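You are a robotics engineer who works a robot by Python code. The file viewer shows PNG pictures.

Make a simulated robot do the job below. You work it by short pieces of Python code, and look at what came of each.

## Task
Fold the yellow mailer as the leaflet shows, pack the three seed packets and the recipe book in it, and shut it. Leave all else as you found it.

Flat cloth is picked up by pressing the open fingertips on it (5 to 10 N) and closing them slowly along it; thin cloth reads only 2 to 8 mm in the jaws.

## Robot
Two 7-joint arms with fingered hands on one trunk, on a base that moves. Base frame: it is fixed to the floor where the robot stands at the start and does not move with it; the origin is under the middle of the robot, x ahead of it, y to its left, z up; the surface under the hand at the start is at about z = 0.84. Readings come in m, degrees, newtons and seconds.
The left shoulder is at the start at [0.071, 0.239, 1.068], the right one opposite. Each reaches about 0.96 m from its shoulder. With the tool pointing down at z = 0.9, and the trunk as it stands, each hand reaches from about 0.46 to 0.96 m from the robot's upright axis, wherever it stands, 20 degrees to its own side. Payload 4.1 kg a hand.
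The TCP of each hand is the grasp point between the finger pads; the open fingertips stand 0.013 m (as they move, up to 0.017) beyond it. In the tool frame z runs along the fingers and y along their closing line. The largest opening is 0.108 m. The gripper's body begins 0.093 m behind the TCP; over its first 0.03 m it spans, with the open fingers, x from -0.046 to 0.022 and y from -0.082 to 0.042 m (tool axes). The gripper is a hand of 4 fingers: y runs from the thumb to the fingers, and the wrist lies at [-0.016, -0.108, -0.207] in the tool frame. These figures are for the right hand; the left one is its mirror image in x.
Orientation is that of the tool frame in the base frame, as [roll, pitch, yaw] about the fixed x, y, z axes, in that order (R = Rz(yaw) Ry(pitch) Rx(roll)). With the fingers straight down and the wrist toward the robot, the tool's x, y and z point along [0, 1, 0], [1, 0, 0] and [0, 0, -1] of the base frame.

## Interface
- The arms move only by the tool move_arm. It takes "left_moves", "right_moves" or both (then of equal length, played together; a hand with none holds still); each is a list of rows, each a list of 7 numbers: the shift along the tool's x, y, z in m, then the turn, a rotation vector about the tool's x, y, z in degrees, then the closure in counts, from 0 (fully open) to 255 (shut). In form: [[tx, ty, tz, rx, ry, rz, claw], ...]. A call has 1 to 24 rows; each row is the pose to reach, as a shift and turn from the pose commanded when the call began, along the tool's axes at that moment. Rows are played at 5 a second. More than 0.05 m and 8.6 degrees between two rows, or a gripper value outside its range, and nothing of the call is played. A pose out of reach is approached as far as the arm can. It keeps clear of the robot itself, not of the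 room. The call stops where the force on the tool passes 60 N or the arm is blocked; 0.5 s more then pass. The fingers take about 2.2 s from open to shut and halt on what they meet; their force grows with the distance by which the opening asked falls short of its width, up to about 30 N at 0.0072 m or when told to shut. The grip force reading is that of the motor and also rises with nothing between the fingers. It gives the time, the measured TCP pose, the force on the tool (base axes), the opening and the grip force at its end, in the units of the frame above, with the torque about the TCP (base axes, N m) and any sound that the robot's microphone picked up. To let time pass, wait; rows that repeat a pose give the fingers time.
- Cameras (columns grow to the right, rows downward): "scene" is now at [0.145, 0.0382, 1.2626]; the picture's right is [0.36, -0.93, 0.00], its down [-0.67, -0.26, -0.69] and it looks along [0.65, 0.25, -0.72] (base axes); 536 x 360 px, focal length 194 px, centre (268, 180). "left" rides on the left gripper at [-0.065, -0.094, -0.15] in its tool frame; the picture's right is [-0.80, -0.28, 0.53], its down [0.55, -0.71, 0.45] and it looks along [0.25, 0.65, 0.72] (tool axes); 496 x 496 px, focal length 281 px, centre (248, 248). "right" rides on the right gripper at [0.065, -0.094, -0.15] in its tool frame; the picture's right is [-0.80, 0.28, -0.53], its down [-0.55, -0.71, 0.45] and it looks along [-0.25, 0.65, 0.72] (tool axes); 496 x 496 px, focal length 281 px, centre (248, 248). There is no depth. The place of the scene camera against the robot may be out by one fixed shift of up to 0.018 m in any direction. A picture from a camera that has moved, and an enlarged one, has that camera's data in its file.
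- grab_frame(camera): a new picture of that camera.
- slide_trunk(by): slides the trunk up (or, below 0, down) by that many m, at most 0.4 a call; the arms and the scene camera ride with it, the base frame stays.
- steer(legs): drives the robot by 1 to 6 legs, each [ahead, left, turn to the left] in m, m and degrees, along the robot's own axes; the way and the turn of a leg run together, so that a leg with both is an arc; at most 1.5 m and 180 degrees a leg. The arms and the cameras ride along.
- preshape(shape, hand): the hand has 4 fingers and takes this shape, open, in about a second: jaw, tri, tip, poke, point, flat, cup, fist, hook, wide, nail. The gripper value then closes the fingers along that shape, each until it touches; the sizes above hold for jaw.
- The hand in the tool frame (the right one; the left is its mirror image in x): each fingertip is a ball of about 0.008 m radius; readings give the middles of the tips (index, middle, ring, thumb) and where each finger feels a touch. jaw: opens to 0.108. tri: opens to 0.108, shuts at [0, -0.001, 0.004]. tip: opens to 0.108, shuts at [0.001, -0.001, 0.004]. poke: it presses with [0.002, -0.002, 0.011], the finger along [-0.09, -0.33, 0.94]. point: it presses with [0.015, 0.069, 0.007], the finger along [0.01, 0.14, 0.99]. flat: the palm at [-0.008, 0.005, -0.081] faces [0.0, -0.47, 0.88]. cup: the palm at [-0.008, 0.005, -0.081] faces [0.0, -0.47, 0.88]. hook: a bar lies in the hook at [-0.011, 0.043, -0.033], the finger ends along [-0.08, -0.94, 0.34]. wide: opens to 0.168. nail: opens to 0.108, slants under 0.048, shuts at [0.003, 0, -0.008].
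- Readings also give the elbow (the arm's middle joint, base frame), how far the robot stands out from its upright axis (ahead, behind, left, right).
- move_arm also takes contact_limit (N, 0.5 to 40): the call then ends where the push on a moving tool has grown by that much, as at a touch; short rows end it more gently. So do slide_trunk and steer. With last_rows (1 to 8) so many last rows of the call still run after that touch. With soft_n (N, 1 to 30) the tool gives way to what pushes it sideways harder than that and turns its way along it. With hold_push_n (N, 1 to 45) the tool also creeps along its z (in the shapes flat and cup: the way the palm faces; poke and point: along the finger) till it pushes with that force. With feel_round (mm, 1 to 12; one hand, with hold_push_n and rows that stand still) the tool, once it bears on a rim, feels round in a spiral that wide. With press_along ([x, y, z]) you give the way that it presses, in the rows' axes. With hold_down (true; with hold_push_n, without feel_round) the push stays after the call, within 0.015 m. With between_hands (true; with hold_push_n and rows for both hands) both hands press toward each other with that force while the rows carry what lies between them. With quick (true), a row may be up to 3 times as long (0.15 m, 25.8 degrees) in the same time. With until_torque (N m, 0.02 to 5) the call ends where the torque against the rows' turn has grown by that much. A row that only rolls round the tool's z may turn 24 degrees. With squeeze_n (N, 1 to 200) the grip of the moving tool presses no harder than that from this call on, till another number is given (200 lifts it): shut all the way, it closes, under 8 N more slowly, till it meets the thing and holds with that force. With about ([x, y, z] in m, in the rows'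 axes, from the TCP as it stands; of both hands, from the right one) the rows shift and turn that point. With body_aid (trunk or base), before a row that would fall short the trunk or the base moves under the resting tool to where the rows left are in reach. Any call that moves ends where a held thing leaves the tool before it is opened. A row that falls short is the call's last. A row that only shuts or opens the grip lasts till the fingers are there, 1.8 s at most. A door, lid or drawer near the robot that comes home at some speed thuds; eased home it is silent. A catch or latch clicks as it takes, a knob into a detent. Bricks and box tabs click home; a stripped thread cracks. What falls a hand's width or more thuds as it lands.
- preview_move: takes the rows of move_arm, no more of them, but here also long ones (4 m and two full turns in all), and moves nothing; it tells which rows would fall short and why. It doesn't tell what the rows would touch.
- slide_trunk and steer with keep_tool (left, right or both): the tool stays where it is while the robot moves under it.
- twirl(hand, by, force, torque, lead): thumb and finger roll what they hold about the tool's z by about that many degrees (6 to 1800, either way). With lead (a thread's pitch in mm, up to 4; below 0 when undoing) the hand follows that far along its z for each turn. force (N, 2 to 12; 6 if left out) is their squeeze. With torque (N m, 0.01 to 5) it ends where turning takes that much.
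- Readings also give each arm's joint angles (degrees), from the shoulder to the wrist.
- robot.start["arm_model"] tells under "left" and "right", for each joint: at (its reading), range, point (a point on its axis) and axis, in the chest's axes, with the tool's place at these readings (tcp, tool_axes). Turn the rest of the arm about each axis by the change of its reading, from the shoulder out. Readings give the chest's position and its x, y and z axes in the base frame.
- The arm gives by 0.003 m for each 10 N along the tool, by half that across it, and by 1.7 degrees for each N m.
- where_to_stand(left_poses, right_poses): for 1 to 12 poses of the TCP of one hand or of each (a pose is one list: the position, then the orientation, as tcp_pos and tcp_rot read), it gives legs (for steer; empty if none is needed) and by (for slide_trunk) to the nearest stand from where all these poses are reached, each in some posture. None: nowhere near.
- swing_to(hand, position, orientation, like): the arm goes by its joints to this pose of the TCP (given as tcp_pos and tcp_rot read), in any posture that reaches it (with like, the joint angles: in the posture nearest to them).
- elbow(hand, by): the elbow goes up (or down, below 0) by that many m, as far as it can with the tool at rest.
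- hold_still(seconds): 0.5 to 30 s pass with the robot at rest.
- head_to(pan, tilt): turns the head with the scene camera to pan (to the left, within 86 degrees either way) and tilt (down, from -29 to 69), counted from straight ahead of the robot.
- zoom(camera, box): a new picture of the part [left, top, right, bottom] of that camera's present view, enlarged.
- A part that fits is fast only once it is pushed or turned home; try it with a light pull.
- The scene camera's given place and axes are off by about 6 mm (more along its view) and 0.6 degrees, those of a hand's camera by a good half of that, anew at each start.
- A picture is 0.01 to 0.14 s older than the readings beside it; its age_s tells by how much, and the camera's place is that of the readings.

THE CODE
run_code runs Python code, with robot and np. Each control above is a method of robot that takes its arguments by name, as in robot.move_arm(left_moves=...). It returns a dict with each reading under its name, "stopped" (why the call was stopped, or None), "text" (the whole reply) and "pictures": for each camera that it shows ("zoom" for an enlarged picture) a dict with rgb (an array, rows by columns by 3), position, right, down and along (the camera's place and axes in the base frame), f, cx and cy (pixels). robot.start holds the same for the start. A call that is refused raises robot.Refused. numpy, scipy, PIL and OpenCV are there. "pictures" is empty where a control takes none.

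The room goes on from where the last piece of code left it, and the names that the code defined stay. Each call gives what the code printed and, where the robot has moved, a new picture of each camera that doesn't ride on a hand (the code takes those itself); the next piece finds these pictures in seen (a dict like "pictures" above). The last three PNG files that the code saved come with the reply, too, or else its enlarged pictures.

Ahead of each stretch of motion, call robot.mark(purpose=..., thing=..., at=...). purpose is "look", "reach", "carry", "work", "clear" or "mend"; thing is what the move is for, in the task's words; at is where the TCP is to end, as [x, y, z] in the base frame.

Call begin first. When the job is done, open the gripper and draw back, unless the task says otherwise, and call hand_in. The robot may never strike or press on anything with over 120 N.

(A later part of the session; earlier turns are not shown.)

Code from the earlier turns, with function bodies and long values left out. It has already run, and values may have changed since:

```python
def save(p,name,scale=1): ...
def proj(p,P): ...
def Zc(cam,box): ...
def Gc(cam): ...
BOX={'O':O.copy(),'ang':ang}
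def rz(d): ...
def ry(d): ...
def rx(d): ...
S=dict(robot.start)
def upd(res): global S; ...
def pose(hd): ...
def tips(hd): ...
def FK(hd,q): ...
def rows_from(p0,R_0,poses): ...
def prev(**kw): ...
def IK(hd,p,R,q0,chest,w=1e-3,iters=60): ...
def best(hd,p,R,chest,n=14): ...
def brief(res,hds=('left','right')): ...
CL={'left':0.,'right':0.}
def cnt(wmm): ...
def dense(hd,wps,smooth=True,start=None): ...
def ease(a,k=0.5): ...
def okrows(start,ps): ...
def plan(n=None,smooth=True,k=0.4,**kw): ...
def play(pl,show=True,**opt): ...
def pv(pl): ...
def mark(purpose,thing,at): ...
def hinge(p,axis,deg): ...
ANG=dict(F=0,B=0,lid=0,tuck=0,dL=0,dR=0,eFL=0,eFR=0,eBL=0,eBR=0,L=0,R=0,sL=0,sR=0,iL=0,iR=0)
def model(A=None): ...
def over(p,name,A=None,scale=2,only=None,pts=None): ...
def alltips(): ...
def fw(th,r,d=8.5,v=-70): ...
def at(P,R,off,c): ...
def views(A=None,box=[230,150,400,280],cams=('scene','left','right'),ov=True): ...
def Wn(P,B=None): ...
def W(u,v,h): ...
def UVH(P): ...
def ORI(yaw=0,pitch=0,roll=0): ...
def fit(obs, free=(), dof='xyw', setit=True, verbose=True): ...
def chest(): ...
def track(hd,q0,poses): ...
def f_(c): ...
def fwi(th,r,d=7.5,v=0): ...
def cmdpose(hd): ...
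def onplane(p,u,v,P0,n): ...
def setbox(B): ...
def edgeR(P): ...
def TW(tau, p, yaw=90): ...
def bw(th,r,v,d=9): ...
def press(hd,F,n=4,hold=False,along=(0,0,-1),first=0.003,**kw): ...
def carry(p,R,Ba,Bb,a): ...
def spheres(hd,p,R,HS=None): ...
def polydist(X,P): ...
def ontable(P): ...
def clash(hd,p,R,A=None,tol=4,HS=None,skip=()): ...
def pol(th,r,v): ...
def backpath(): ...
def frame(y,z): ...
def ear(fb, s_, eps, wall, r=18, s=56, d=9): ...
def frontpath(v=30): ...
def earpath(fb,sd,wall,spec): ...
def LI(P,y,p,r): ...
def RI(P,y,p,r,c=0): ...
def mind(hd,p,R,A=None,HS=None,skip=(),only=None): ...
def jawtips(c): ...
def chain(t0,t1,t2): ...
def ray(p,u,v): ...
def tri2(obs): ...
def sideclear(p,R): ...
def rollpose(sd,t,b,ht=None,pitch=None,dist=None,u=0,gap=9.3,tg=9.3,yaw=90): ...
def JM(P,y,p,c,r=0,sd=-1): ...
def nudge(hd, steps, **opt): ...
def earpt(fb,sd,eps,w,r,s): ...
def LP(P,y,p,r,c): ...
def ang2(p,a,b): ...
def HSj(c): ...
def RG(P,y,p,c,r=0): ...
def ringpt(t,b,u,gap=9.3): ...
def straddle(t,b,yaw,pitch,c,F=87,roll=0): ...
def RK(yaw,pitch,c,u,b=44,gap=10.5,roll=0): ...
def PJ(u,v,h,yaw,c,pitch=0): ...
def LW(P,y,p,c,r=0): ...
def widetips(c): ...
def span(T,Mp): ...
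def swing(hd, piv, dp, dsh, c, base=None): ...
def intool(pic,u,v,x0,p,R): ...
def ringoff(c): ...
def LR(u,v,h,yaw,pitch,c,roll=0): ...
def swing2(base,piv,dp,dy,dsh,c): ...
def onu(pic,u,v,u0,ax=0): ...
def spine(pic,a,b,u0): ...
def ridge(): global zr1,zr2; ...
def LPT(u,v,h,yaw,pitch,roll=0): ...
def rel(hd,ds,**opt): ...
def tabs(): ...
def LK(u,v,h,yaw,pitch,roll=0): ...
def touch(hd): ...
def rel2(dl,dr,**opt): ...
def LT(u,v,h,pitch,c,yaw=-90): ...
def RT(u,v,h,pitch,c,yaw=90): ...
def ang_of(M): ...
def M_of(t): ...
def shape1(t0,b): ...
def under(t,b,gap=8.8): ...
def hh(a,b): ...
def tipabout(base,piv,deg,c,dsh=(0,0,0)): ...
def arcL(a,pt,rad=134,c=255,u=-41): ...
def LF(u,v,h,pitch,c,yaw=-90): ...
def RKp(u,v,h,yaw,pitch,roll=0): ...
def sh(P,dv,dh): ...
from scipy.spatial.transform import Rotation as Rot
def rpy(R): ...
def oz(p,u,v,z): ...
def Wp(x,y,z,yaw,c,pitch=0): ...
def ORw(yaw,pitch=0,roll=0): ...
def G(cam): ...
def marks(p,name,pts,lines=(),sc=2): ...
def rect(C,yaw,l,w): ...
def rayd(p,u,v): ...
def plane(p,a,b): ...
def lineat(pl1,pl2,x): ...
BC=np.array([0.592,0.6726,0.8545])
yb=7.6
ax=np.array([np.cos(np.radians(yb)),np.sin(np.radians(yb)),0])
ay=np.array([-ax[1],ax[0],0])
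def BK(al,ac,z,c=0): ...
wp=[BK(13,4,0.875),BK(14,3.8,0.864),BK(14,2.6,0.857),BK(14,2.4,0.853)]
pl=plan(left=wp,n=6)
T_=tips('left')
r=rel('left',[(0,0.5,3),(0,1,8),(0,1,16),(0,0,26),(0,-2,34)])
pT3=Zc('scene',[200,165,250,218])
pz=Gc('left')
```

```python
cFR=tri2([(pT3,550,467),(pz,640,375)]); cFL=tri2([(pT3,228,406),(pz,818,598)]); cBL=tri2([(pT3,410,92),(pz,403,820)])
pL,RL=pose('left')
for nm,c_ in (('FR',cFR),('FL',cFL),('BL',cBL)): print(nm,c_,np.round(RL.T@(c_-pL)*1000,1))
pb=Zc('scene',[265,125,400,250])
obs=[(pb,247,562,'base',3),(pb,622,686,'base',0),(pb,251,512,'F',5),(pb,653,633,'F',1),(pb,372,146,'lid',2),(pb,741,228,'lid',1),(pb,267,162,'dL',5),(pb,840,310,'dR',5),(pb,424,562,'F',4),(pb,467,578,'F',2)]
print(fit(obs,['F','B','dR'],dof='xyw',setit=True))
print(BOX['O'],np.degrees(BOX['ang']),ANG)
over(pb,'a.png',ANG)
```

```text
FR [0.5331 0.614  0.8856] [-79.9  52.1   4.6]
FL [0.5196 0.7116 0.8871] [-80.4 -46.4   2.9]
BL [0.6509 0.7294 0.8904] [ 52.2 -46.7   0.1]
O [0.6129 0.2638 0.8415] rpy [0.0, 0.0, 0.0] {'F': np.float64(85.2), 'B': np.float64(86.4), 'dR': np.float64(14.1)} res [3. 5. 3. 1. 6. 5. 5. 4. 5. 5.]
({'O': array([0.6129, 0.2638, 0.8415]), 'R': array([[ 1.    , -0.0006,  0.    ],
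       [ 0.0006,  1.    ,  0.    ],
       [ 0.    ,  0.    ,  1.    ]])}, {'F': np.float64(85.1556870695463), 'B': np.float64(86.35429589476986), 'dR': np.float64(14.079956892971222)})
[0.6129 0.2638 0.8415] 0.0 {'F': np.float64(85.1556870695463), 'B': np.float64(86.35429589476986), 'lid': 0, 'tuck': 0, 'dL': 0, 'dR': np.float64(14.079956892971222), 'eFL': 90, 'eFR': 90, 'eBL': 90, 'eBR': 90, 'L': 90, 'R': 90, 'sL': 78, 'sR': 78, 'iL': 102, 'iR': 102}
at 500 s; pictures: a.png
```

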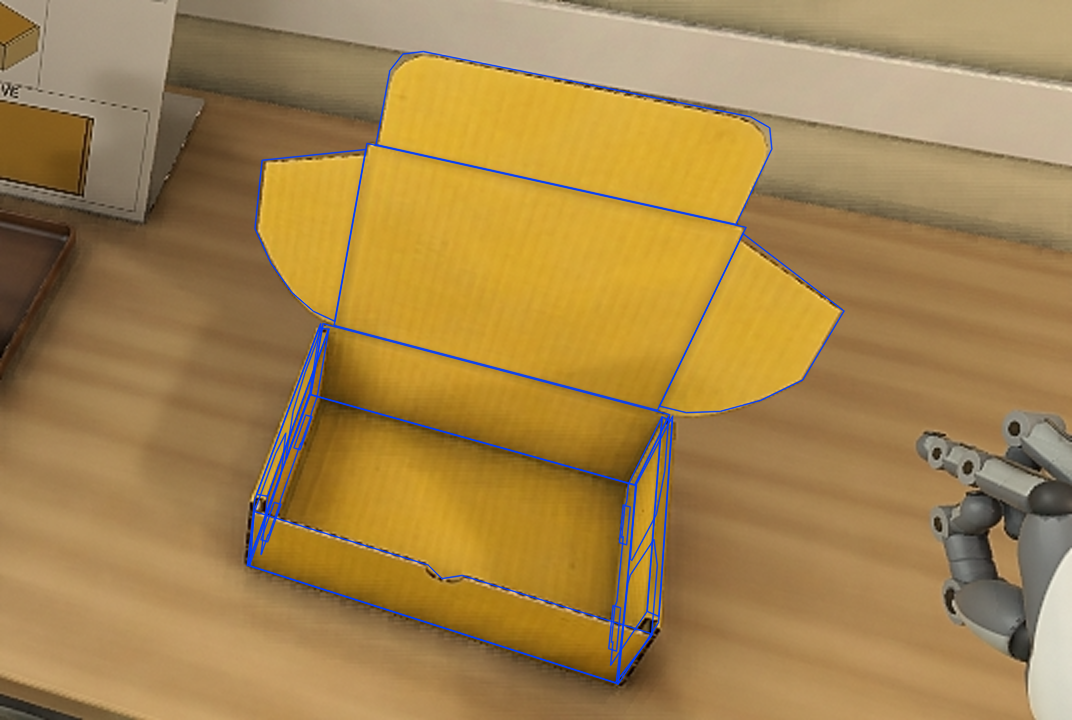

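```python
o=FK('left',np.array(S['left_joint angles'],float))
print(len(o),[np.shape(x) for x in o])
ch=np.array(S['chest position'])
def armpts(hd,q):
    am=robot.start['arm_model'][hd]; T=np.eye(4); P=[];A_=[]
    for i in range(7):
        pt=np.array(am['point'][i]); a_=np.array(am['axis'][i])
        P.append(T[:3,:3]@pt+T[:3,3]); A_.append(T[:3,:3]@a_)
        Rr=Rot.from_rotvec(a_*np.radians(q[i]-am['at'][i])).as_matrix()
        Ti=np.eye(4); Ti[:3,:3]=Rr; Ti[:3,3]=pt-Rr@pt; T=T@Ti
    Rc=np.array(S['chest axes']).T; c0=np.array(S['chest position'])
    return np.array([Rc@x+c0 for x in P]),np.array([Rc@x for x in A_])
P,A_=armpts('left',S['left_joint angles']); print(np.round([UVH(x) for x in P])); print(np.round(A_,2))
ps=Gc('scene'); marks(Zc('scene',[140,100,260,200]),'a.png',[(P[5],0.045),(P[6],0.03),(P[4],0.01)])
for yw,u_ in ((-90,16),(0,-3)):
  for h_ in (110,20):
    q=IK('left',W(u_,3,h_),ORI(yw,0),np.array(S['left_joint angles'],float),ch)[0]
    P,A_=armpts('left',q); print(yw,h_,np.round(q),np.round([UVH(x) for x in P[3:]]).tolist(),np.round(A_[5],2))
```

```text
3 [(3,), (3, 3), (7, 3)]
[[-541.  182.  452.]
 [-528.  254.  455.]
 [-482.  349.  411.]
 [-346.  558.  308.]
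 [-236.  548.  296.]
 [  -7.  520.  260.]
 [  -3.  487.  216.]]
[[-0.   -0.95 -0.3 ]
 [ 0.84 -0.16  0.52]
 [-0.4  -0.83  0.39]
 [-0.14 -0.36 -0.92]
 [-0.94  0.35  0.  ]
 [-0.29 -0.78  0.55]
 [-0.09  0.59  0.8 ]]
-90 110 [ 56.  29. -52.  92.  80. -68. -29.] [[-198.0, 363.0, 288.0], [-125.0, 281.0, 293.0], [32.0, 109.0, 315.0], [32.0, 76.0, 271.0]] [-0.88 -0.38  0.29]
-90 20 [ 50.  25. -55.  84.  76. -62. -37.] [[-217.0, 345.0, 247.0], [-139.0, 268.0, 235.0], [32.0, 109.0, 225.0], [31.0, 75.0, 181.0]] [-0.8  -0.47  0.36]
0 110 [ 41.  14. -52. 105.   8. -98.  65.] [[-263.0, 288.0, 179.0], [-214.0, 191.0, 197.0], [-112.0, 17.0, 315.0], [-79.0, 17.0, 271.0]] [-0.73 -0.42 -0.54]
0 20 [ 31.   8. -50.  95.  -2. -87.  59.] [[-321.0, 266.0, 132.0], [-257.0, 176.0, 133.0], [-112.0, 17.0, 225.0], [-79.0, 17.0, 181.0]] [-0.69 -0.51 -0.51]
at 500 s; pictures: a.png
```

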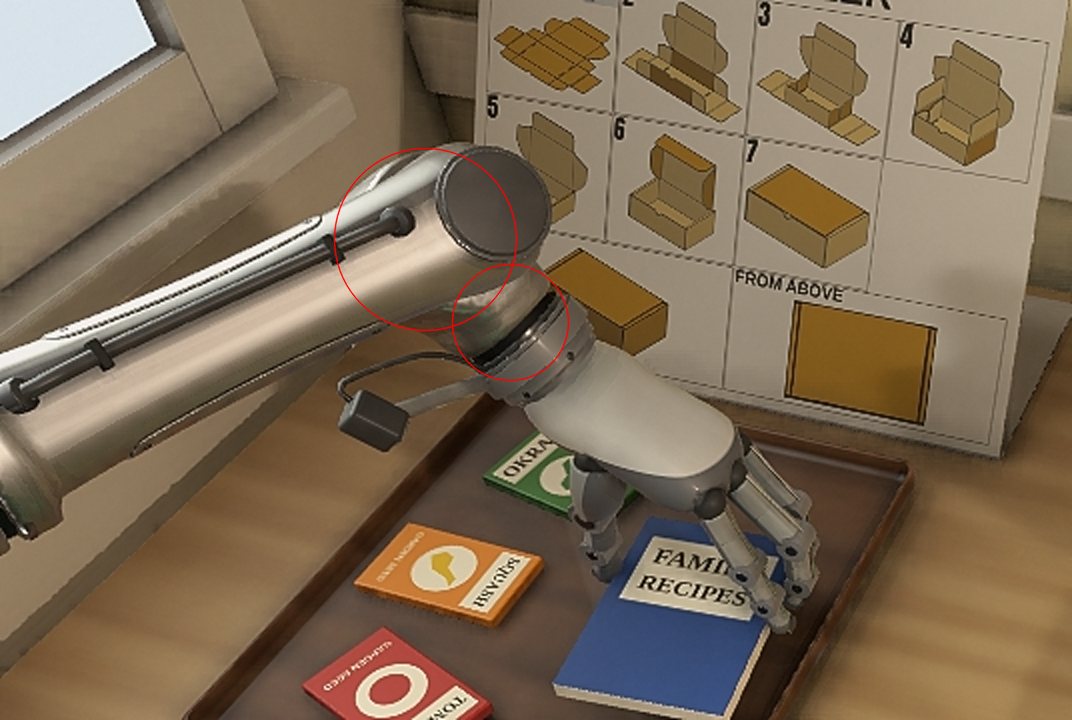

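```python
pL,RL=pose('left')
def ontool(p,u,v,x):
    d=RL.T@rayd(p,u,v); o_=RL.T@(p['position']-pL); t_=(x/1000-o_[0])/d[0]; return np.round((o_+t_*d)*1000,1)
for nm,u_,v_,x_ in (('mdPIP',678,157,2),('mdDIP',688,228,3),('ixPIP',585,203,-17),('ixDIP',623,268,-16),('ixMCP',525,65,-8),('thMCP',287,100,-6),('thIP',302,166,-2),('mdPIPout',722,160,10),('mdDIPout',731,215,10),('rgPIPout',716,65,28),('thMCPout',258,85,3),('thIPout',279,152,5),('thtipout',302,198,6),('ixnail',688,292,-9)):
    print(nm,ontool(pT3,u_,v_,x_))
print(S['left_fingertips'])
```

```text
mdPIP [  2.   67.8 -44.1]
mdDIP [  3.   66.7 -12.3]
ixPIP [-17.   45.2 -38.7]
ixDIP [-16.   52.7 -11.2]
ixMCP [ -8.   30.5 -82.7]
thMCP [ -6.  -51.  -49.3]
thIP [ -2.  -55.9 -16.2]
mdPIPout [ 10.   77.9 -37.3]
mdDIPout [ 10.   78.1 -13.5]
rgPIPout [ 28.   72.3 -58.3]
thMCPout [  3.  -66.  -43.9]
thIPout [  5.  -67.6 -12.8]
thtipout [  6.  -65.4   8.4]
ixnail [-9.  69.   3.2]
[[-0.0102, 0.0578, 0.0055], [0.0092, 0.0577, 0.0029], [0.0278, 0.0572, -0.0004], [0.0057, -0.0533, 0.0025]]
at 500 s; pictures: none, as the robot has not moved
```

```python
cL=CL['left']; print(cL)
wp=[PJ(-17,390,95,-76,cL,0),PJ(-22,290,122,-55,cL,0),PJ(-20,150,128,-22,cL,0),PJ(-9,45,122,-3,cL,0),PJ(-5.5,14,100,0,cL,0)]
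print(np.round(UVH(wp[-1][0]),1), rpy(wp[-1][1]), wp[-1][2])
pl=plan(left=wp,n=22)
pv(pl)
bookc=np.array([[-80,52,15],[-80,-47,15],[53,52,12],[53,-47,12]])/1000
print([ (np.round(np.max([UVH(p_+R_@c_) for c_ in bookc],axis=0)[0]),np.round(np.min([UVH(p_+R_@c_) for c_ in bookc],axis=0)[1:]).tolist()) for p_,R_,_ in pl['left']])
mark('carry','recipe book',W(-5.5,14,17))
r=play(pl)
print(r['stopped'],r.get('left_touch'))
views(ANG,[255,120,400,255],cams=('scene','left'),ov=True)
```

```text
70.0
[ -5.5  14.  100. ] [-180.0, 0.0, 90.0] 70.0
rows 22
every row is in reach
left fingertips at the last pose, as now bent (base frame): [[0.667, 0.269, 0.936], [0.667, 0.288, 0.937], [0.666, 0.306, 0.941], [0.555, 0.283, 0.938]]
[(np.float64(50.0), [343.0, 50.0]), (np.float64(48.0), [334.0, 66.0]), (np.float64(47.0), [322.0, 79.0]), (np.float64(48.0), [305.0, 87.0]), (np.float64(49.0), [283.0, 94.0]), (np.float64(49.0), [257.0, 100.0]), (np.float64(50.0), [230.0, 104.0]), (np.float64(51.0), [204.0, 107.0]), (np.float64(52.0), [180.0, 108.0]), (np.float64(52.0), [157.0, 110.0]), (np.float64(52.0), [136.0, 111.0]), (np.float64(52.0), [115.0, 112.0]), (np.float64(51.0), [95.0, 113.0]), (np.float64(50.0), [74.0, 113.0]), (np.float64(48.0), [54.0, 113.0]), (np.float64(47.0), [32.0, 113.0]), (np.float64(47.0), [9.0, 112.0]), (np.float64(47.0), [-11.0, 110.0]), (np.float64(46.0), [-29.0, 108.0]), (np.float64(46.0), [-43.0, 105.0]), (np.float64(46.0), [-56.0, 96.0]), (np.float64(46.0), [-66.0, 85.0])]
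t 505.2 stopped: None
left uvh [ -2.4  13.6 100.6] rpy [-179.9, -0.4, 90.3] F [-0.2, 0.1, -1.1] T [0.0, -0.02, 0.01] w 0.1021 g 11.9 q [42, 18, -55, 107, 11, -97, 69]
   tips [[55.5, 3.8, 94.9], [55.7, 23.3, 95.3], [53.8, 40.8, 101.2], [-55.7, 19.1, 98.2]]
  > left_touch: [[-0.0092, 0.0525, 0.0055], [0.0106, 0.0518, 0.0041], [0.0283, 0.0515, 0.0038], [0.0064, -0.0477, 0.003]]
  > left joints allow a turn about the tool's z of: [250.0, -30.0]
  > stops so far: 1
None [[-0.0092, 0.0525, 0.0055], [0.0106, 0.0518, 0.0041], [0.0283, 0.0515, 0.0038], [0.0064, -0.0477, 0.003]]
at 505 s; pictures: scene, a.png, b.png
```

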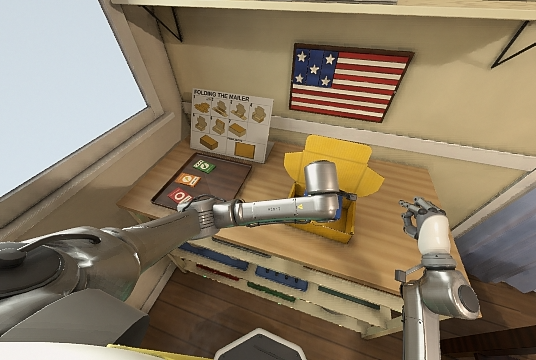

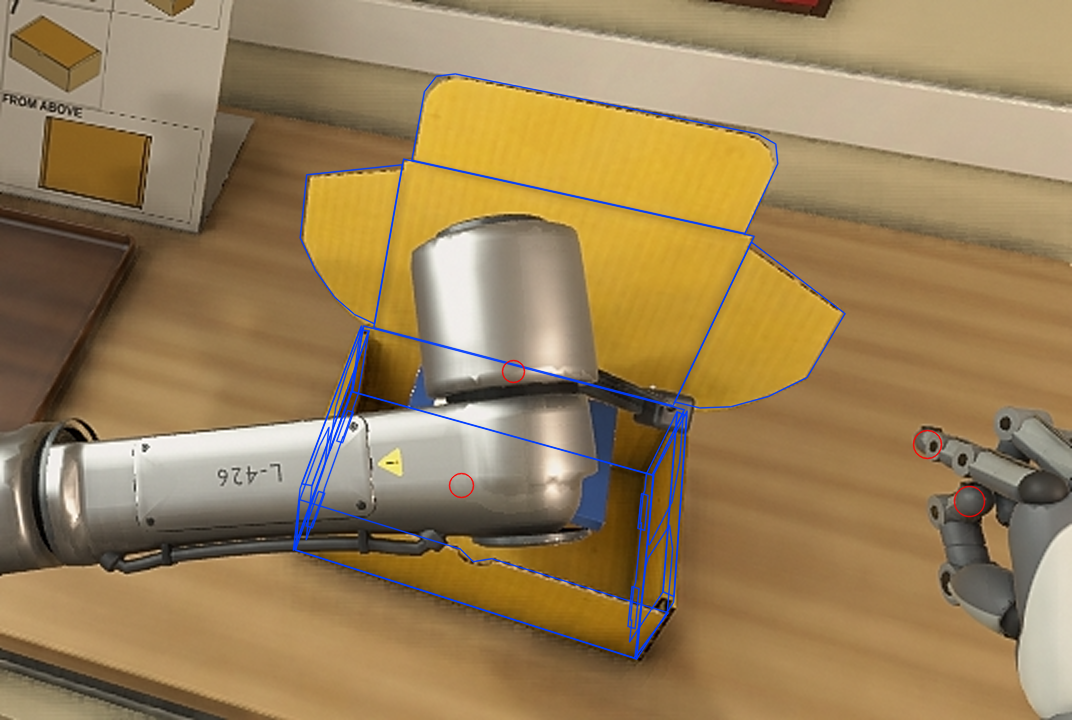

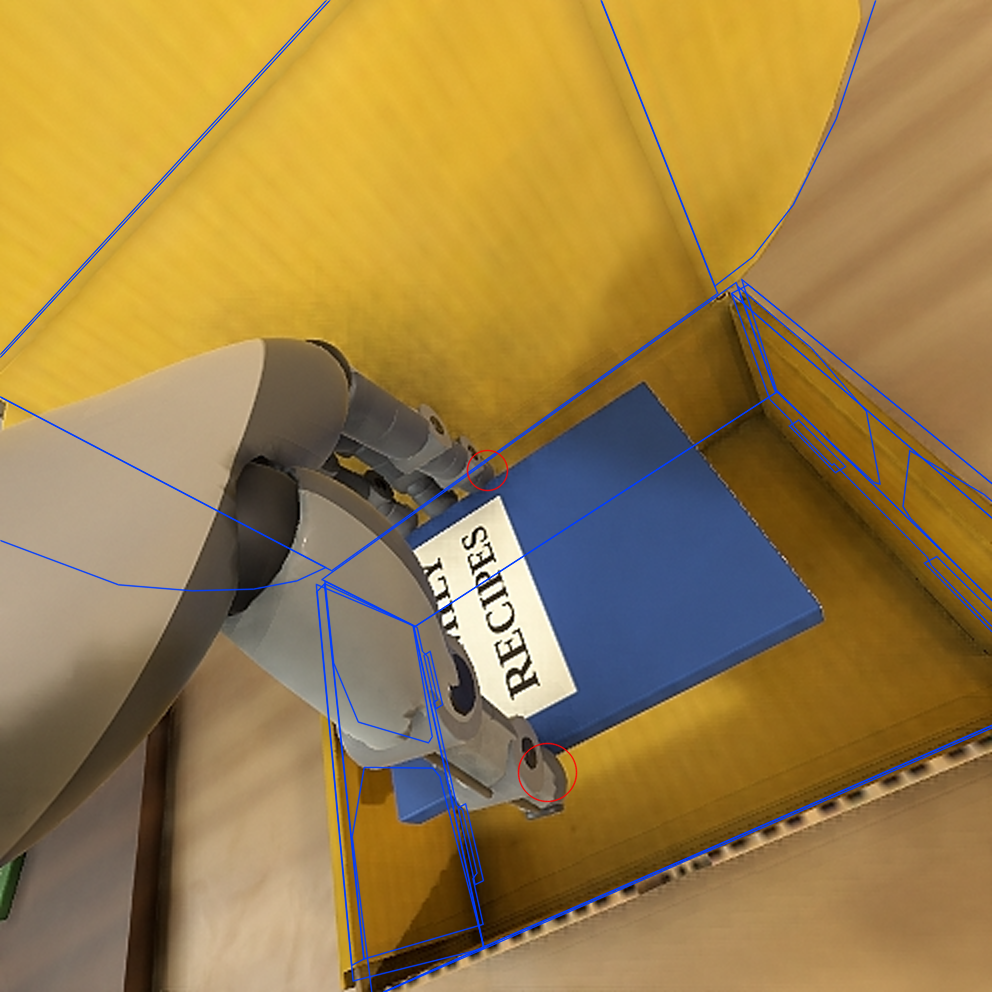

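```python
r=play(plan(left=[PJ(-7.5,14,70,0,cL,0),PJ(-7.5,14,27,0,cL,0)],n=6))
if not r['stopped']:
    r=rel('left',[(0,0,-4),(0,0,-8),(0,0,-12),(0,0,-15)],contact_limit=2.5)
print(r['stopped'],r.get('left_touch'))
views(ANG,[255,120,400,255],cams=('left',),ov=False)
```

```text
t 506.9 stopped: None
left uvh [-8.5 13.9 26.1] rpy [179.8, 0.4, 89.8] F [-0.5, 0.5, -0.7] T [-0.01, -0.05, 0.0] w 0.1021 g 11.9 q [37, 18, -60, 101, 6, -87, 71]
   tips [[49.3, 3.4, 20.9], [49.8, 23.9, 22.3], [47.9, 40.5, 26.6], [-61.7, 19.8, 23.4]]
  > left_touch: [[-0.0093, 0.0526, 0.0044], [0.0099, 0.052, 0.0047], [0.0279, 0.0524, 0.0028], [0.0061, -0.0482, 0.0038]]
  > left joints allow a turn about the tool's z of: [240.0, -60.0]
  > stops so far: 1
t 508.3 stopped: stopped in row 4 (left hand): the force on the tool changed by as much as was asked; the commanded pose now lies on the row's line, as far along as the tool got
left uvh [-8.7 13.6 16.5] rpy [179.7, 0.4, 89.8] F [0.4, 1.2, 0.8] T [0.0, -0.08, 0.01] w 0.1021 g 12.1 q [36, 18, -60, 100, 5, -86, 71]
   tips [[49.1, 3.1, 11.4], [49.6, 23.6, 12.8], [49.1, 40.7, 15.0], [-61.9, 19.5, 13.7]]
  > left_touch: [[-0.0087, 0.0517, 0.0038], [0.0094, 0.0524, 0.0038], [0.0272, 0.0519, 0.0042], [0.0059, -0.049, 0.0034]]
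  > left joints allow a turn about the tool's z of: [240.0, -60.0]
  > stops so far: 1
  > stopped in row 4 (left hand): the force on the tool changed by as much as was asked; the commanded pose now lies on the row's line, as far along as the tool got
stopped in row 4 (left hand): the force on the tool changed by as much as was asked; the commanded pose now lies on the row's line, as far along as the tool got [[-0.0087, 0.0517, 0.0038], [0.0094, 0.0524, 0.0038], [0.0272, 0.0519, 0.0042], [0.0059, -0.049, 0.0034]]
at 508 s; pictures: scene, a.png
```

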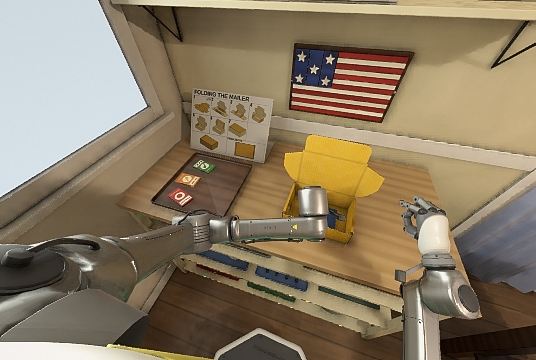

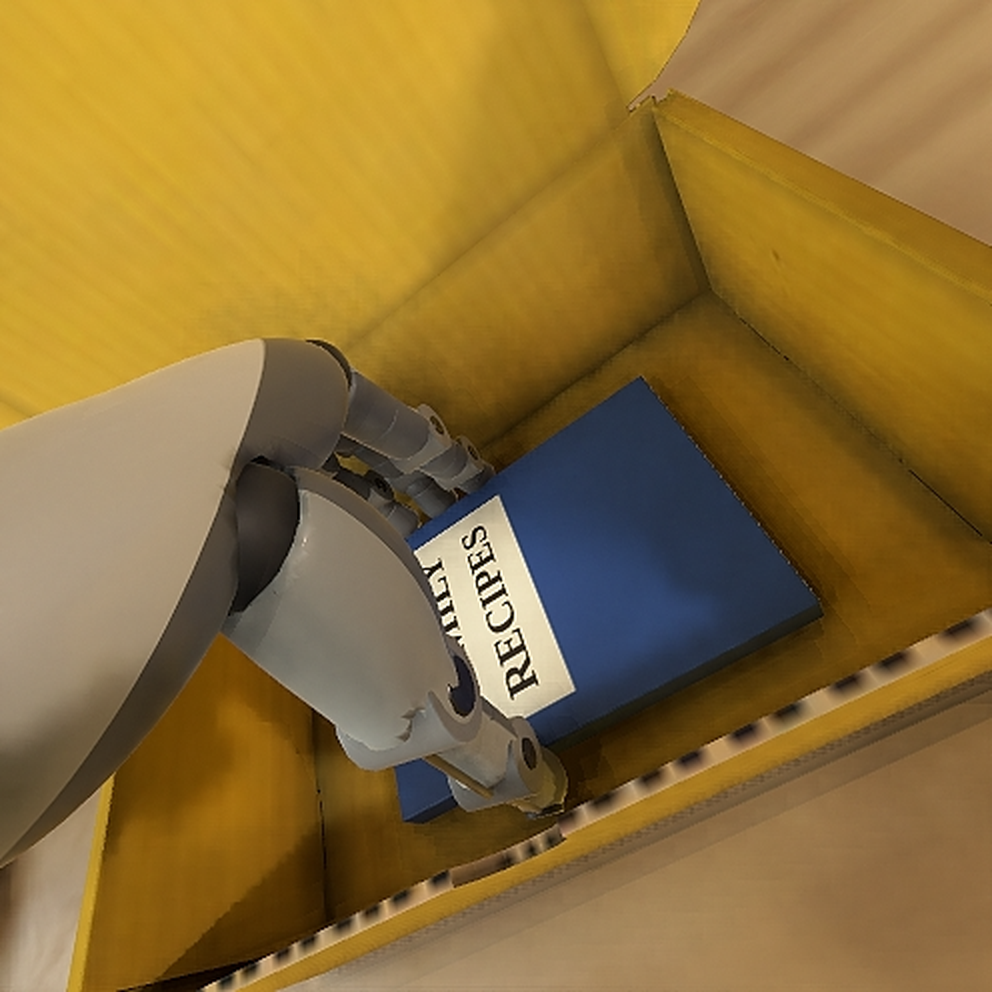

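```python
pP=Zc('scene',[158,155,228,208]); save(pP,'a.png',2)
pP1=Zc('scene',[188,156,224,180]); save(pP1,'b.png',2)
pP2=Zc('scene',[163,170,205,207]); save(pP2,'c.png',2)
```

```text
at 508 s; pictures: a.png, b.png, c.png
```

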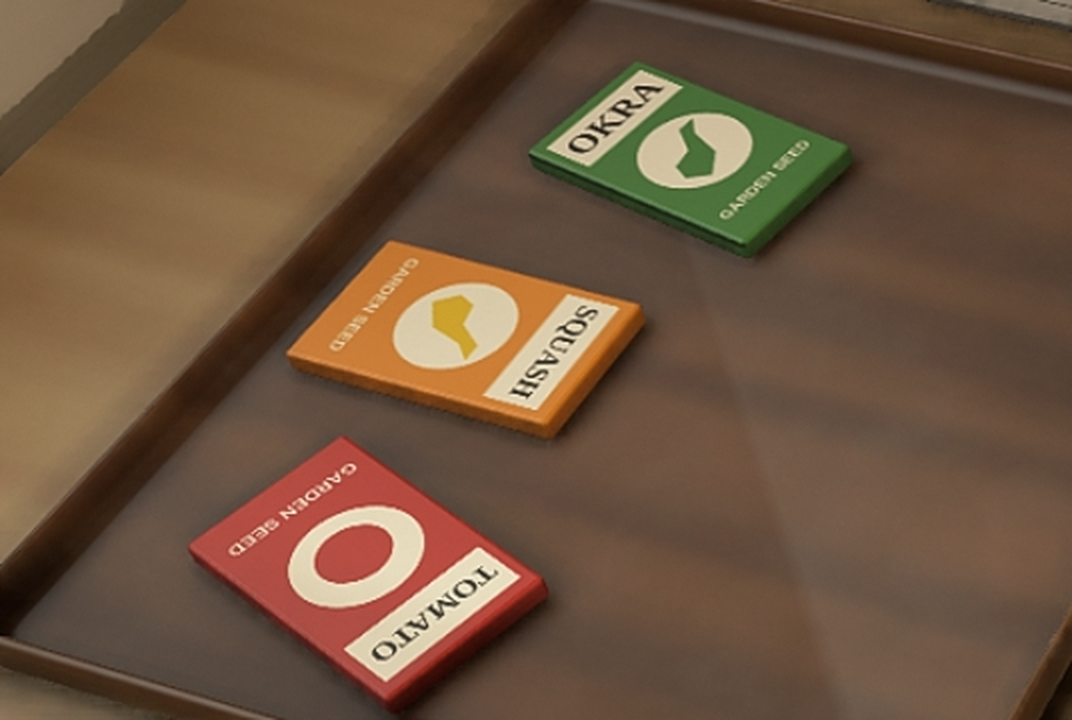

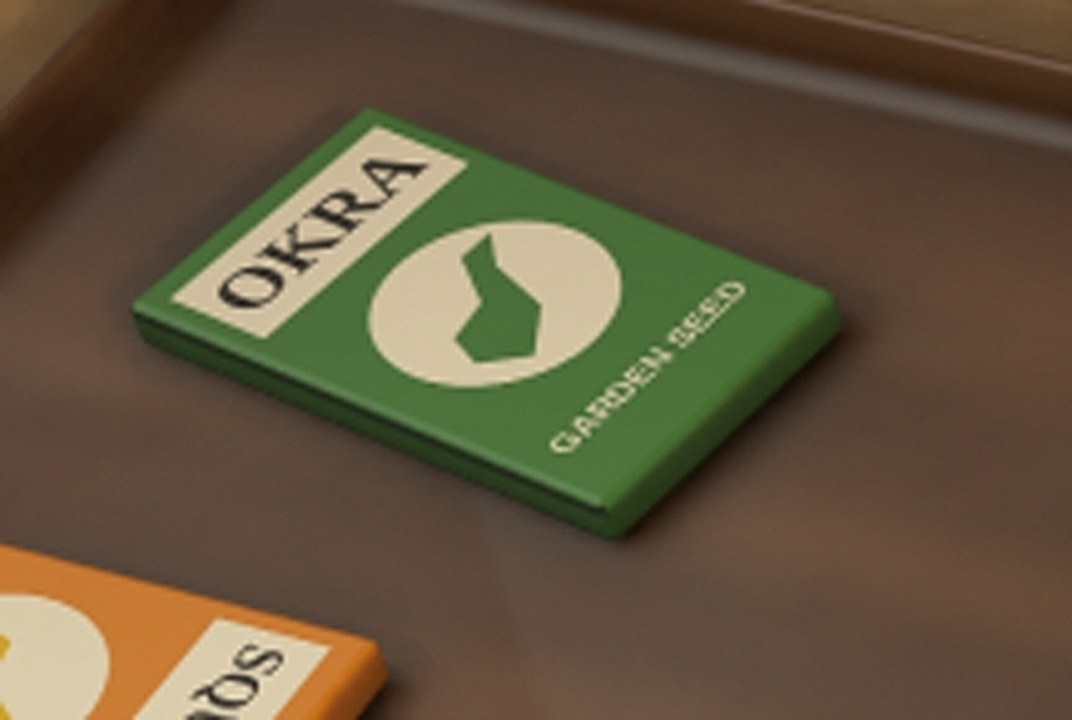

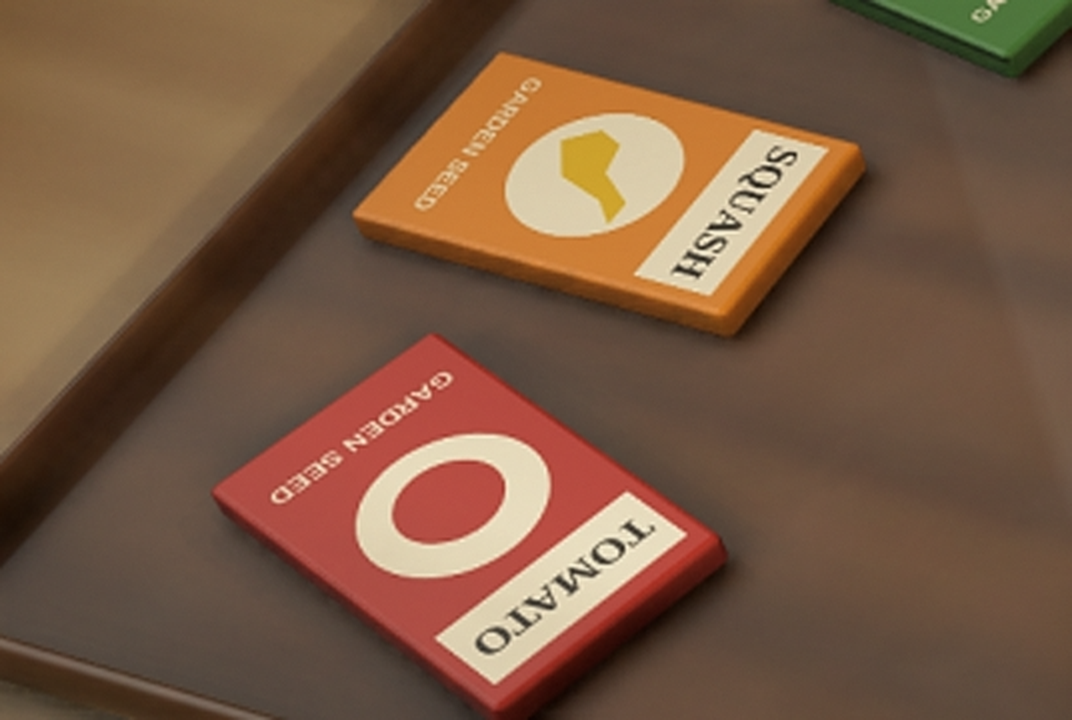

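```python
PK={}
for nm,pts in dict(red=[(342,436),(544,577),(391,699),(188,544)],orange=[(389,240),(642,304),(551,424),(287,352)],green=[(638,62),(850,147),(748,246),(528,153)]).items():
    P=np.array([oz(pP,u_,v_,0.8535) for u_,v_ in pts]); C=P.mean(0)
    lg=(P[0]-P[1]+P[3]-P[2])/2; sh=(P[0]-P[3]+P[1]-P[2])/2
    yw=np.degrees(np.arctan2(lg[1],lg[0]))-90
    PK[nm]=(C,yw)
    print(nm,np.round(C,4),'L %.1f W %.1f yaw %.1f %.1f'%(np.linalg.norm(lg)*1000,np.linalg.norm(sh)*1000,yw,np.degrees(np.arctan2(sh[1],sh[0]))),np.round(P[:,:2],3).tolist())
    for t_ in (0.008,0.01): print('   ',t_,np.round(np.array(proj(pP,P[2]-[0,0,t_]))*2))
print('front rim',oz(pP,0,637,0.859),oz(pP,270,718,0.859))
```

```text
red [0.5012 0.8153 0.8535] L 98.7 W 56.0 yaw -15.6 -15.8 [[0.541, 0.855], [0.515, 0.76], [0.461, 0.775], [0.488, 0.871]]
    0.008 [399. 715.]
    0.01 [402. 719.]
orange [0.5954 0.8471 0.8535] L 99.6 W 56.3 yaw 2.1 2.9 [[0.622, 0.898], [0.626, 0.799], [0.569, 0.796], [0.566, 0.896]]
    0.008 [558. 441.]
    0.01 [559. 445.]
green [0.6972 0.8268 0.8535] L 99.0 W 56.9 yaw -7.8 -7.3 [[0.732, 0.872], [0.719, 0.775], [0.662, 0.781], [0.676, 0.88]]
    0.008 [753. 263.]
    0.01 [754. 267.]
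front rim [0.4365 0.8935 0.859 ] [0.4403 0.7994 0.859 ]
at 508 s; pictures: none, as the robot has not moved
```

```python
def ORr(yaw,roll):   # world yaw; roll>0 lowers the tool's +x side
    return ORw(yaw)@Rot.from_rotvec([0,-np.radians(roll),0]).as_matrix()
print(ORr(0,4)[:,0])
def PG(nm,z,c,dy=0,roll=4,dx=-4):
    C,yw=PK[nm]; R_=ORr(yw,roll); R0=ORw(yw)
    P=C+R0[:,0]*dx/1000+R0[:,1]*dy/1000
    return (np.array([P[0],P[1],z]),R_,c)
mark('clear','recipe book',W(-7,14,100))
r=rel('left',[(0.5,0,-1.5,20),(1,0,-1.5,0)])
print(r['stopped'],r.get('left_touch'),r['left_width'])
pL,RL=pose('left')
wp=[(pL+[0,0,0.04],RL,0),PJ(-8,25,105,0,0,0),PJ(-5,150,125,0,30,0),(W(30,380,110),ORr(-4,2),70),PG('green',0.90,82),PG('green',0.868,82)]
pl=plan(left=wp,n=24)
print([np.round(UVH(p_)).tolist() for p_,_,_ in pl['left']])
pv(pl)
```

```text
[-0.0006  0.9976 -0.0698]
t 509.7 stopped: None
left uvh [-7.  12.7 15.4] rpy [179.7, 0.4, 89.8] F [0.8, 0.8, 1.2] T [-0.04, -0.08, 0.03] w 0.1039 g 0.0 q [36, 18, -60, 99, 5, -86, 71]
   tips [[49.0, 2.9, 11.2], [52.5, 22.3, 11.4], [53.0, 39.2, 15.1], [-65.9, 20.4, 12.9]]
  > left_touch: [[-0.0088, 0.0488, 0.0034], -, -, [0.007, -0.0508, 0.0021]]
  > left joints allow a turn about the tool's z of: [240.0, -60.0]
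  > stops so far: 1
None [[-0.0088, 0.0488, 0.0034], None, None, [0.007, -0.0508, 0.0021]] 0.1039
[[-7.0, 13.0, 34.0], [-7.0, 13.0, 54.0], [-7.0, 15.0, 79.0], [-8.0, 23.0, 103.0], [-8.0, 37.0, 111.0], [-7.0, 63.0, 117.0], [-7.0, 98.0, 122.0], [-6.0, 135.0, 125.0], [-4.0, 168.0, 125.0], [-1.0, 201.0, 124.0], [3.0, 236.0, 122.0], [9.0, 270.0, 120.0], [15.0, 304.0, 118.0], [21.0, 338.0, 114.0], [28.0, 371.0, 111.0], [36.0, 404.0, 107.0], [46.0, 441.0, 102.0], [57.0, 478.0, 96.0], [68.0, 511.0, 89.0], [76.0, 536.0, 81.0], [82.0, 552.0, 71.0], [84.0, 559.0, 62.0], [84.0, 559.0, 47.0], [84.0, 559.0, 26.0]]
rows 24
every row is in reach
left fingertips at the last pose, as now bent (base frame): [[0.749, 0.807, 0.863], [0.756, 0.825, 0.862], [0.758, 0.843, 0.865], [0.637, 0.839, 0.865]]
at 510 s; pictures: scene
```

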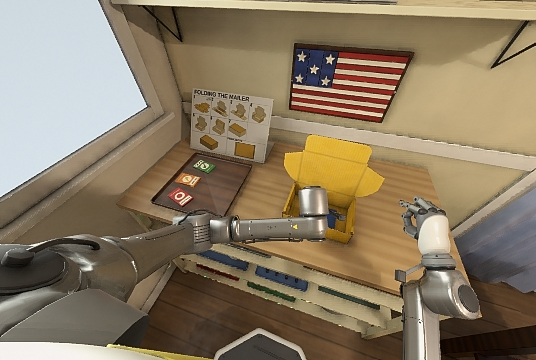

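```python
mark('reach','green seed packet',PG('green',0.856,82)[0])
r=play(pl)
if not r['stopped']:
    r=play(plan(left=[PG('green',0.852,82)],n=4),contact_limit=2.5)
def relP(nm):
    C,yw=PK[nm]; R0=ORw(yw); return np.round([[np.dot(t_-C,R0[:,0])*1000,np.dot(t_-C,R0[:,1])*1000,t_[2]*1000] for t_ in tips('left')],1).tolist()
print(relP('green'),r.get('left_touch'))
pz=Gc('left'); save(pz,'b.png',2)
pb=Zc('scene',[265,125,400,250]); save(pb,'c.png',2)
pq=Zc('scene',[178,140,238,190]); save(pq,'a.png',2)
```

```text
t 515.2 stopped: None
left uvh [ 81.8 562.4  25.3] rpy [-179.8, 4.0, 82.4] F [-0.5, 0.8, -0.8] T [0.0, 0.0, 0.01] w 0.0745 g 0.1 q [28, 56, -26, 72, 67, -49, -2]
   tips [[124.2, 548.1, 22.0], [126.2, 566.1, 20.9], [129.7, 583.1, 22.7], [38.1, 572.6, 22.0]]
  > left joints allow a turn about the tool's z of: [40.0, -130.0]
  > stops so far: 1
t 516.6 stopped: stopped in row 4 (left hand): the force on the tool changed by as much as was asked; the commanded pose now lies on the row's line, as far along as the tool got
left uvh [ 84.4 560.2  16.2] rpy [-179.9, 4.0, 82.4] F [0.4, 0.1, 0.9] T [-0.03, -0.04, 0.03] w 0.0746 g 0.1 q [28, 55, -26, 71, 66, -48, -2]
   tips [[126.8, 545.9, 13.0], [128.0, 563.2, 11.6], [132.3, 580.9, 13.6], [40.7, 570.4, 12.9]]
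  > left_touch: [-, [0.0147, 0.0446, 0.0131], -, -]
  > left joints allow a turn about the tool's z of: [40.0, -120.0]
  > stops so far: 1
  > stopped in row 4 (left hand): the force on the tool changed by as much as was asked; the commanded pose now lies on the row's line, as far along as the tool got
[[-11.2, 44.1, 854.5], [6.1, 43.0, 853.1], [24.2, 44.8, 855.1], [1.3, -44.5, 854.4]] [None, [0.0147, 0.0446, 0.0131], None, None]
at 517 s; pictures: scene, b.png, c.png, a.png
```

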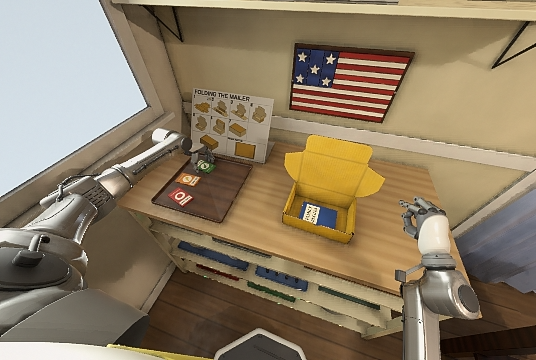

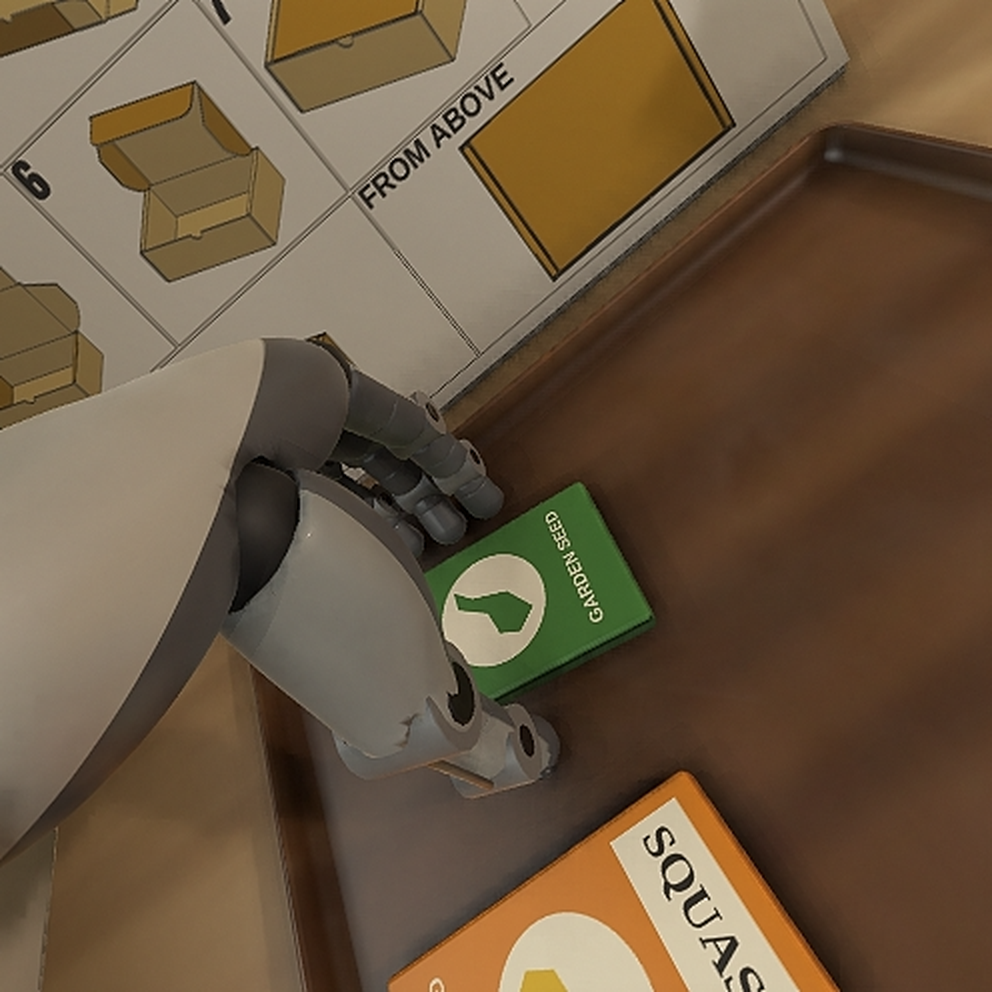

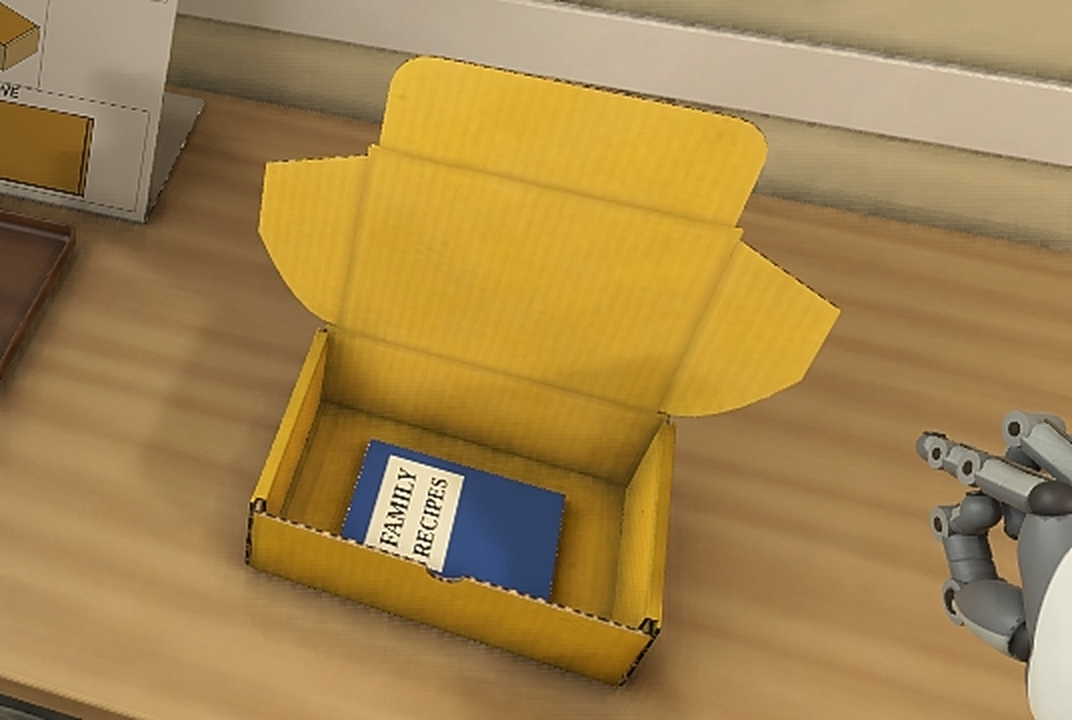

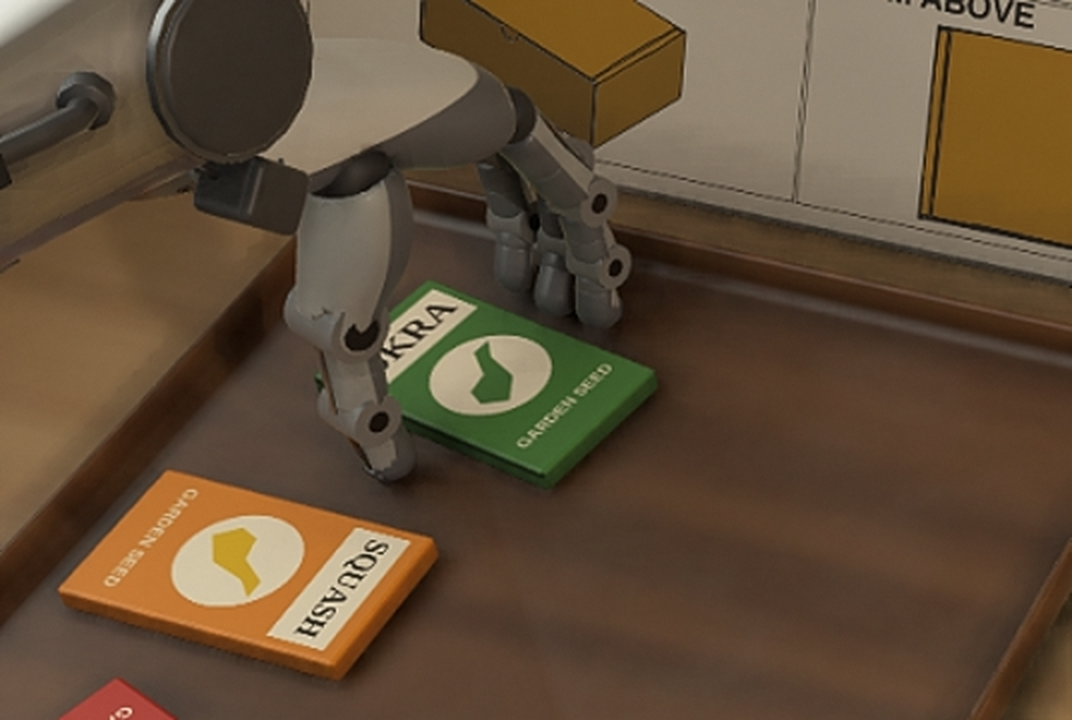

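```python
mark('reach','green seed packet (grip)',pose('left')[0])
r=rel('left',[(0,0,-0.3,105),(0,0,-0.6,130),(0,0,-0.6,160)],squeeze_n=8)
print(relP('green'),r.get('left_touch'))
if 0.05<r['left_width']<0.066:
    mark('carry','green seed packet',pose('left')[0]+[0,0,0.03])
    r=rel('left',[(0,0,3),(0,0,9),(0,-1,19),(-1,-4,30)])
    print(r['stopped'],r.get('left_touch'))
pz=Gc('left'); save(pz,'b.png',2)
pq=Zc('scene',[178,140,238,190]); save(pq,'a.png',2)
```

```text
t 518.4 stopped: None
left uvh [ 84.4 560.3  16.4] rpy [-179.8, 4.0, 82.4] F [0.3, 0.1, 0.2] T [-0.01, 0.01, -0.02] w 0.0528 g 7.7 q [28, 55, -26, 71, 66, -48, -2]
   tips [[115.6, 546.9, 12.5], [118.7, 564.7, 11.7], [121.9, 583.5, 14.1], [50.1, 567.9, 13.7]]
  > left_touch: [[-0.009, 0.0282, 0.0056], [0.0109, 0.0282, 0.0036], [0.028, 0.0287, 0.0026], [0.0027, -0.03, 0.0046]]
  > left joints allow a turn about the tool's z of: [40.0, -120.0]
  > stops so far: 1
[[-11.7, 32.9, 854.0], [6.3, 33.5, 853.2], [25.4, 34.1, 855.6], [0.2, -34.9, 855.2]] [[-0.009, 0.0282, 0.0056], [0.0109, 0.0282, 0.0036], [0.028, 0.0287, 0.0026], [0.0027, -0.03, 0.0046]]
t 520.5 stopped: None
left uvh [ 82.4 553.2  48.5] rpy [-179.8, 4.0, 82.4] F [-0.4, -0.9, 1.3] T [-0.02, 0.0, -0.02] w 0.042 g 6.7 q [28, 58, -25, 76, 66, -51, 2]
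   tips [[108.5, 540.1, 45.1], [112.1, 557.9, 43.9], [115.9, 575.8, 46.6], [50.9, 560.4, 45.5]]
  > left_touch: [[-0.0083, 0.0228, 0.0056], [0.0105, 0.0228, 0.0053], [0.0281, 0.0232, 0.0021], [0.0077, -0.034, 0.0123]]
  > left joints allow a turn about the tool's z of: [40.0, -130.0]
  > stops so far: 1
None [[-0.0083, 0.0228, 0.0056], [0.0105, 0.0228, 0.0053], [0.0281, 0.0232, 0.0021], [0.0077, -0.034, 0.0123]]
at 520 s; pictures: scene, b.png, a.png
```

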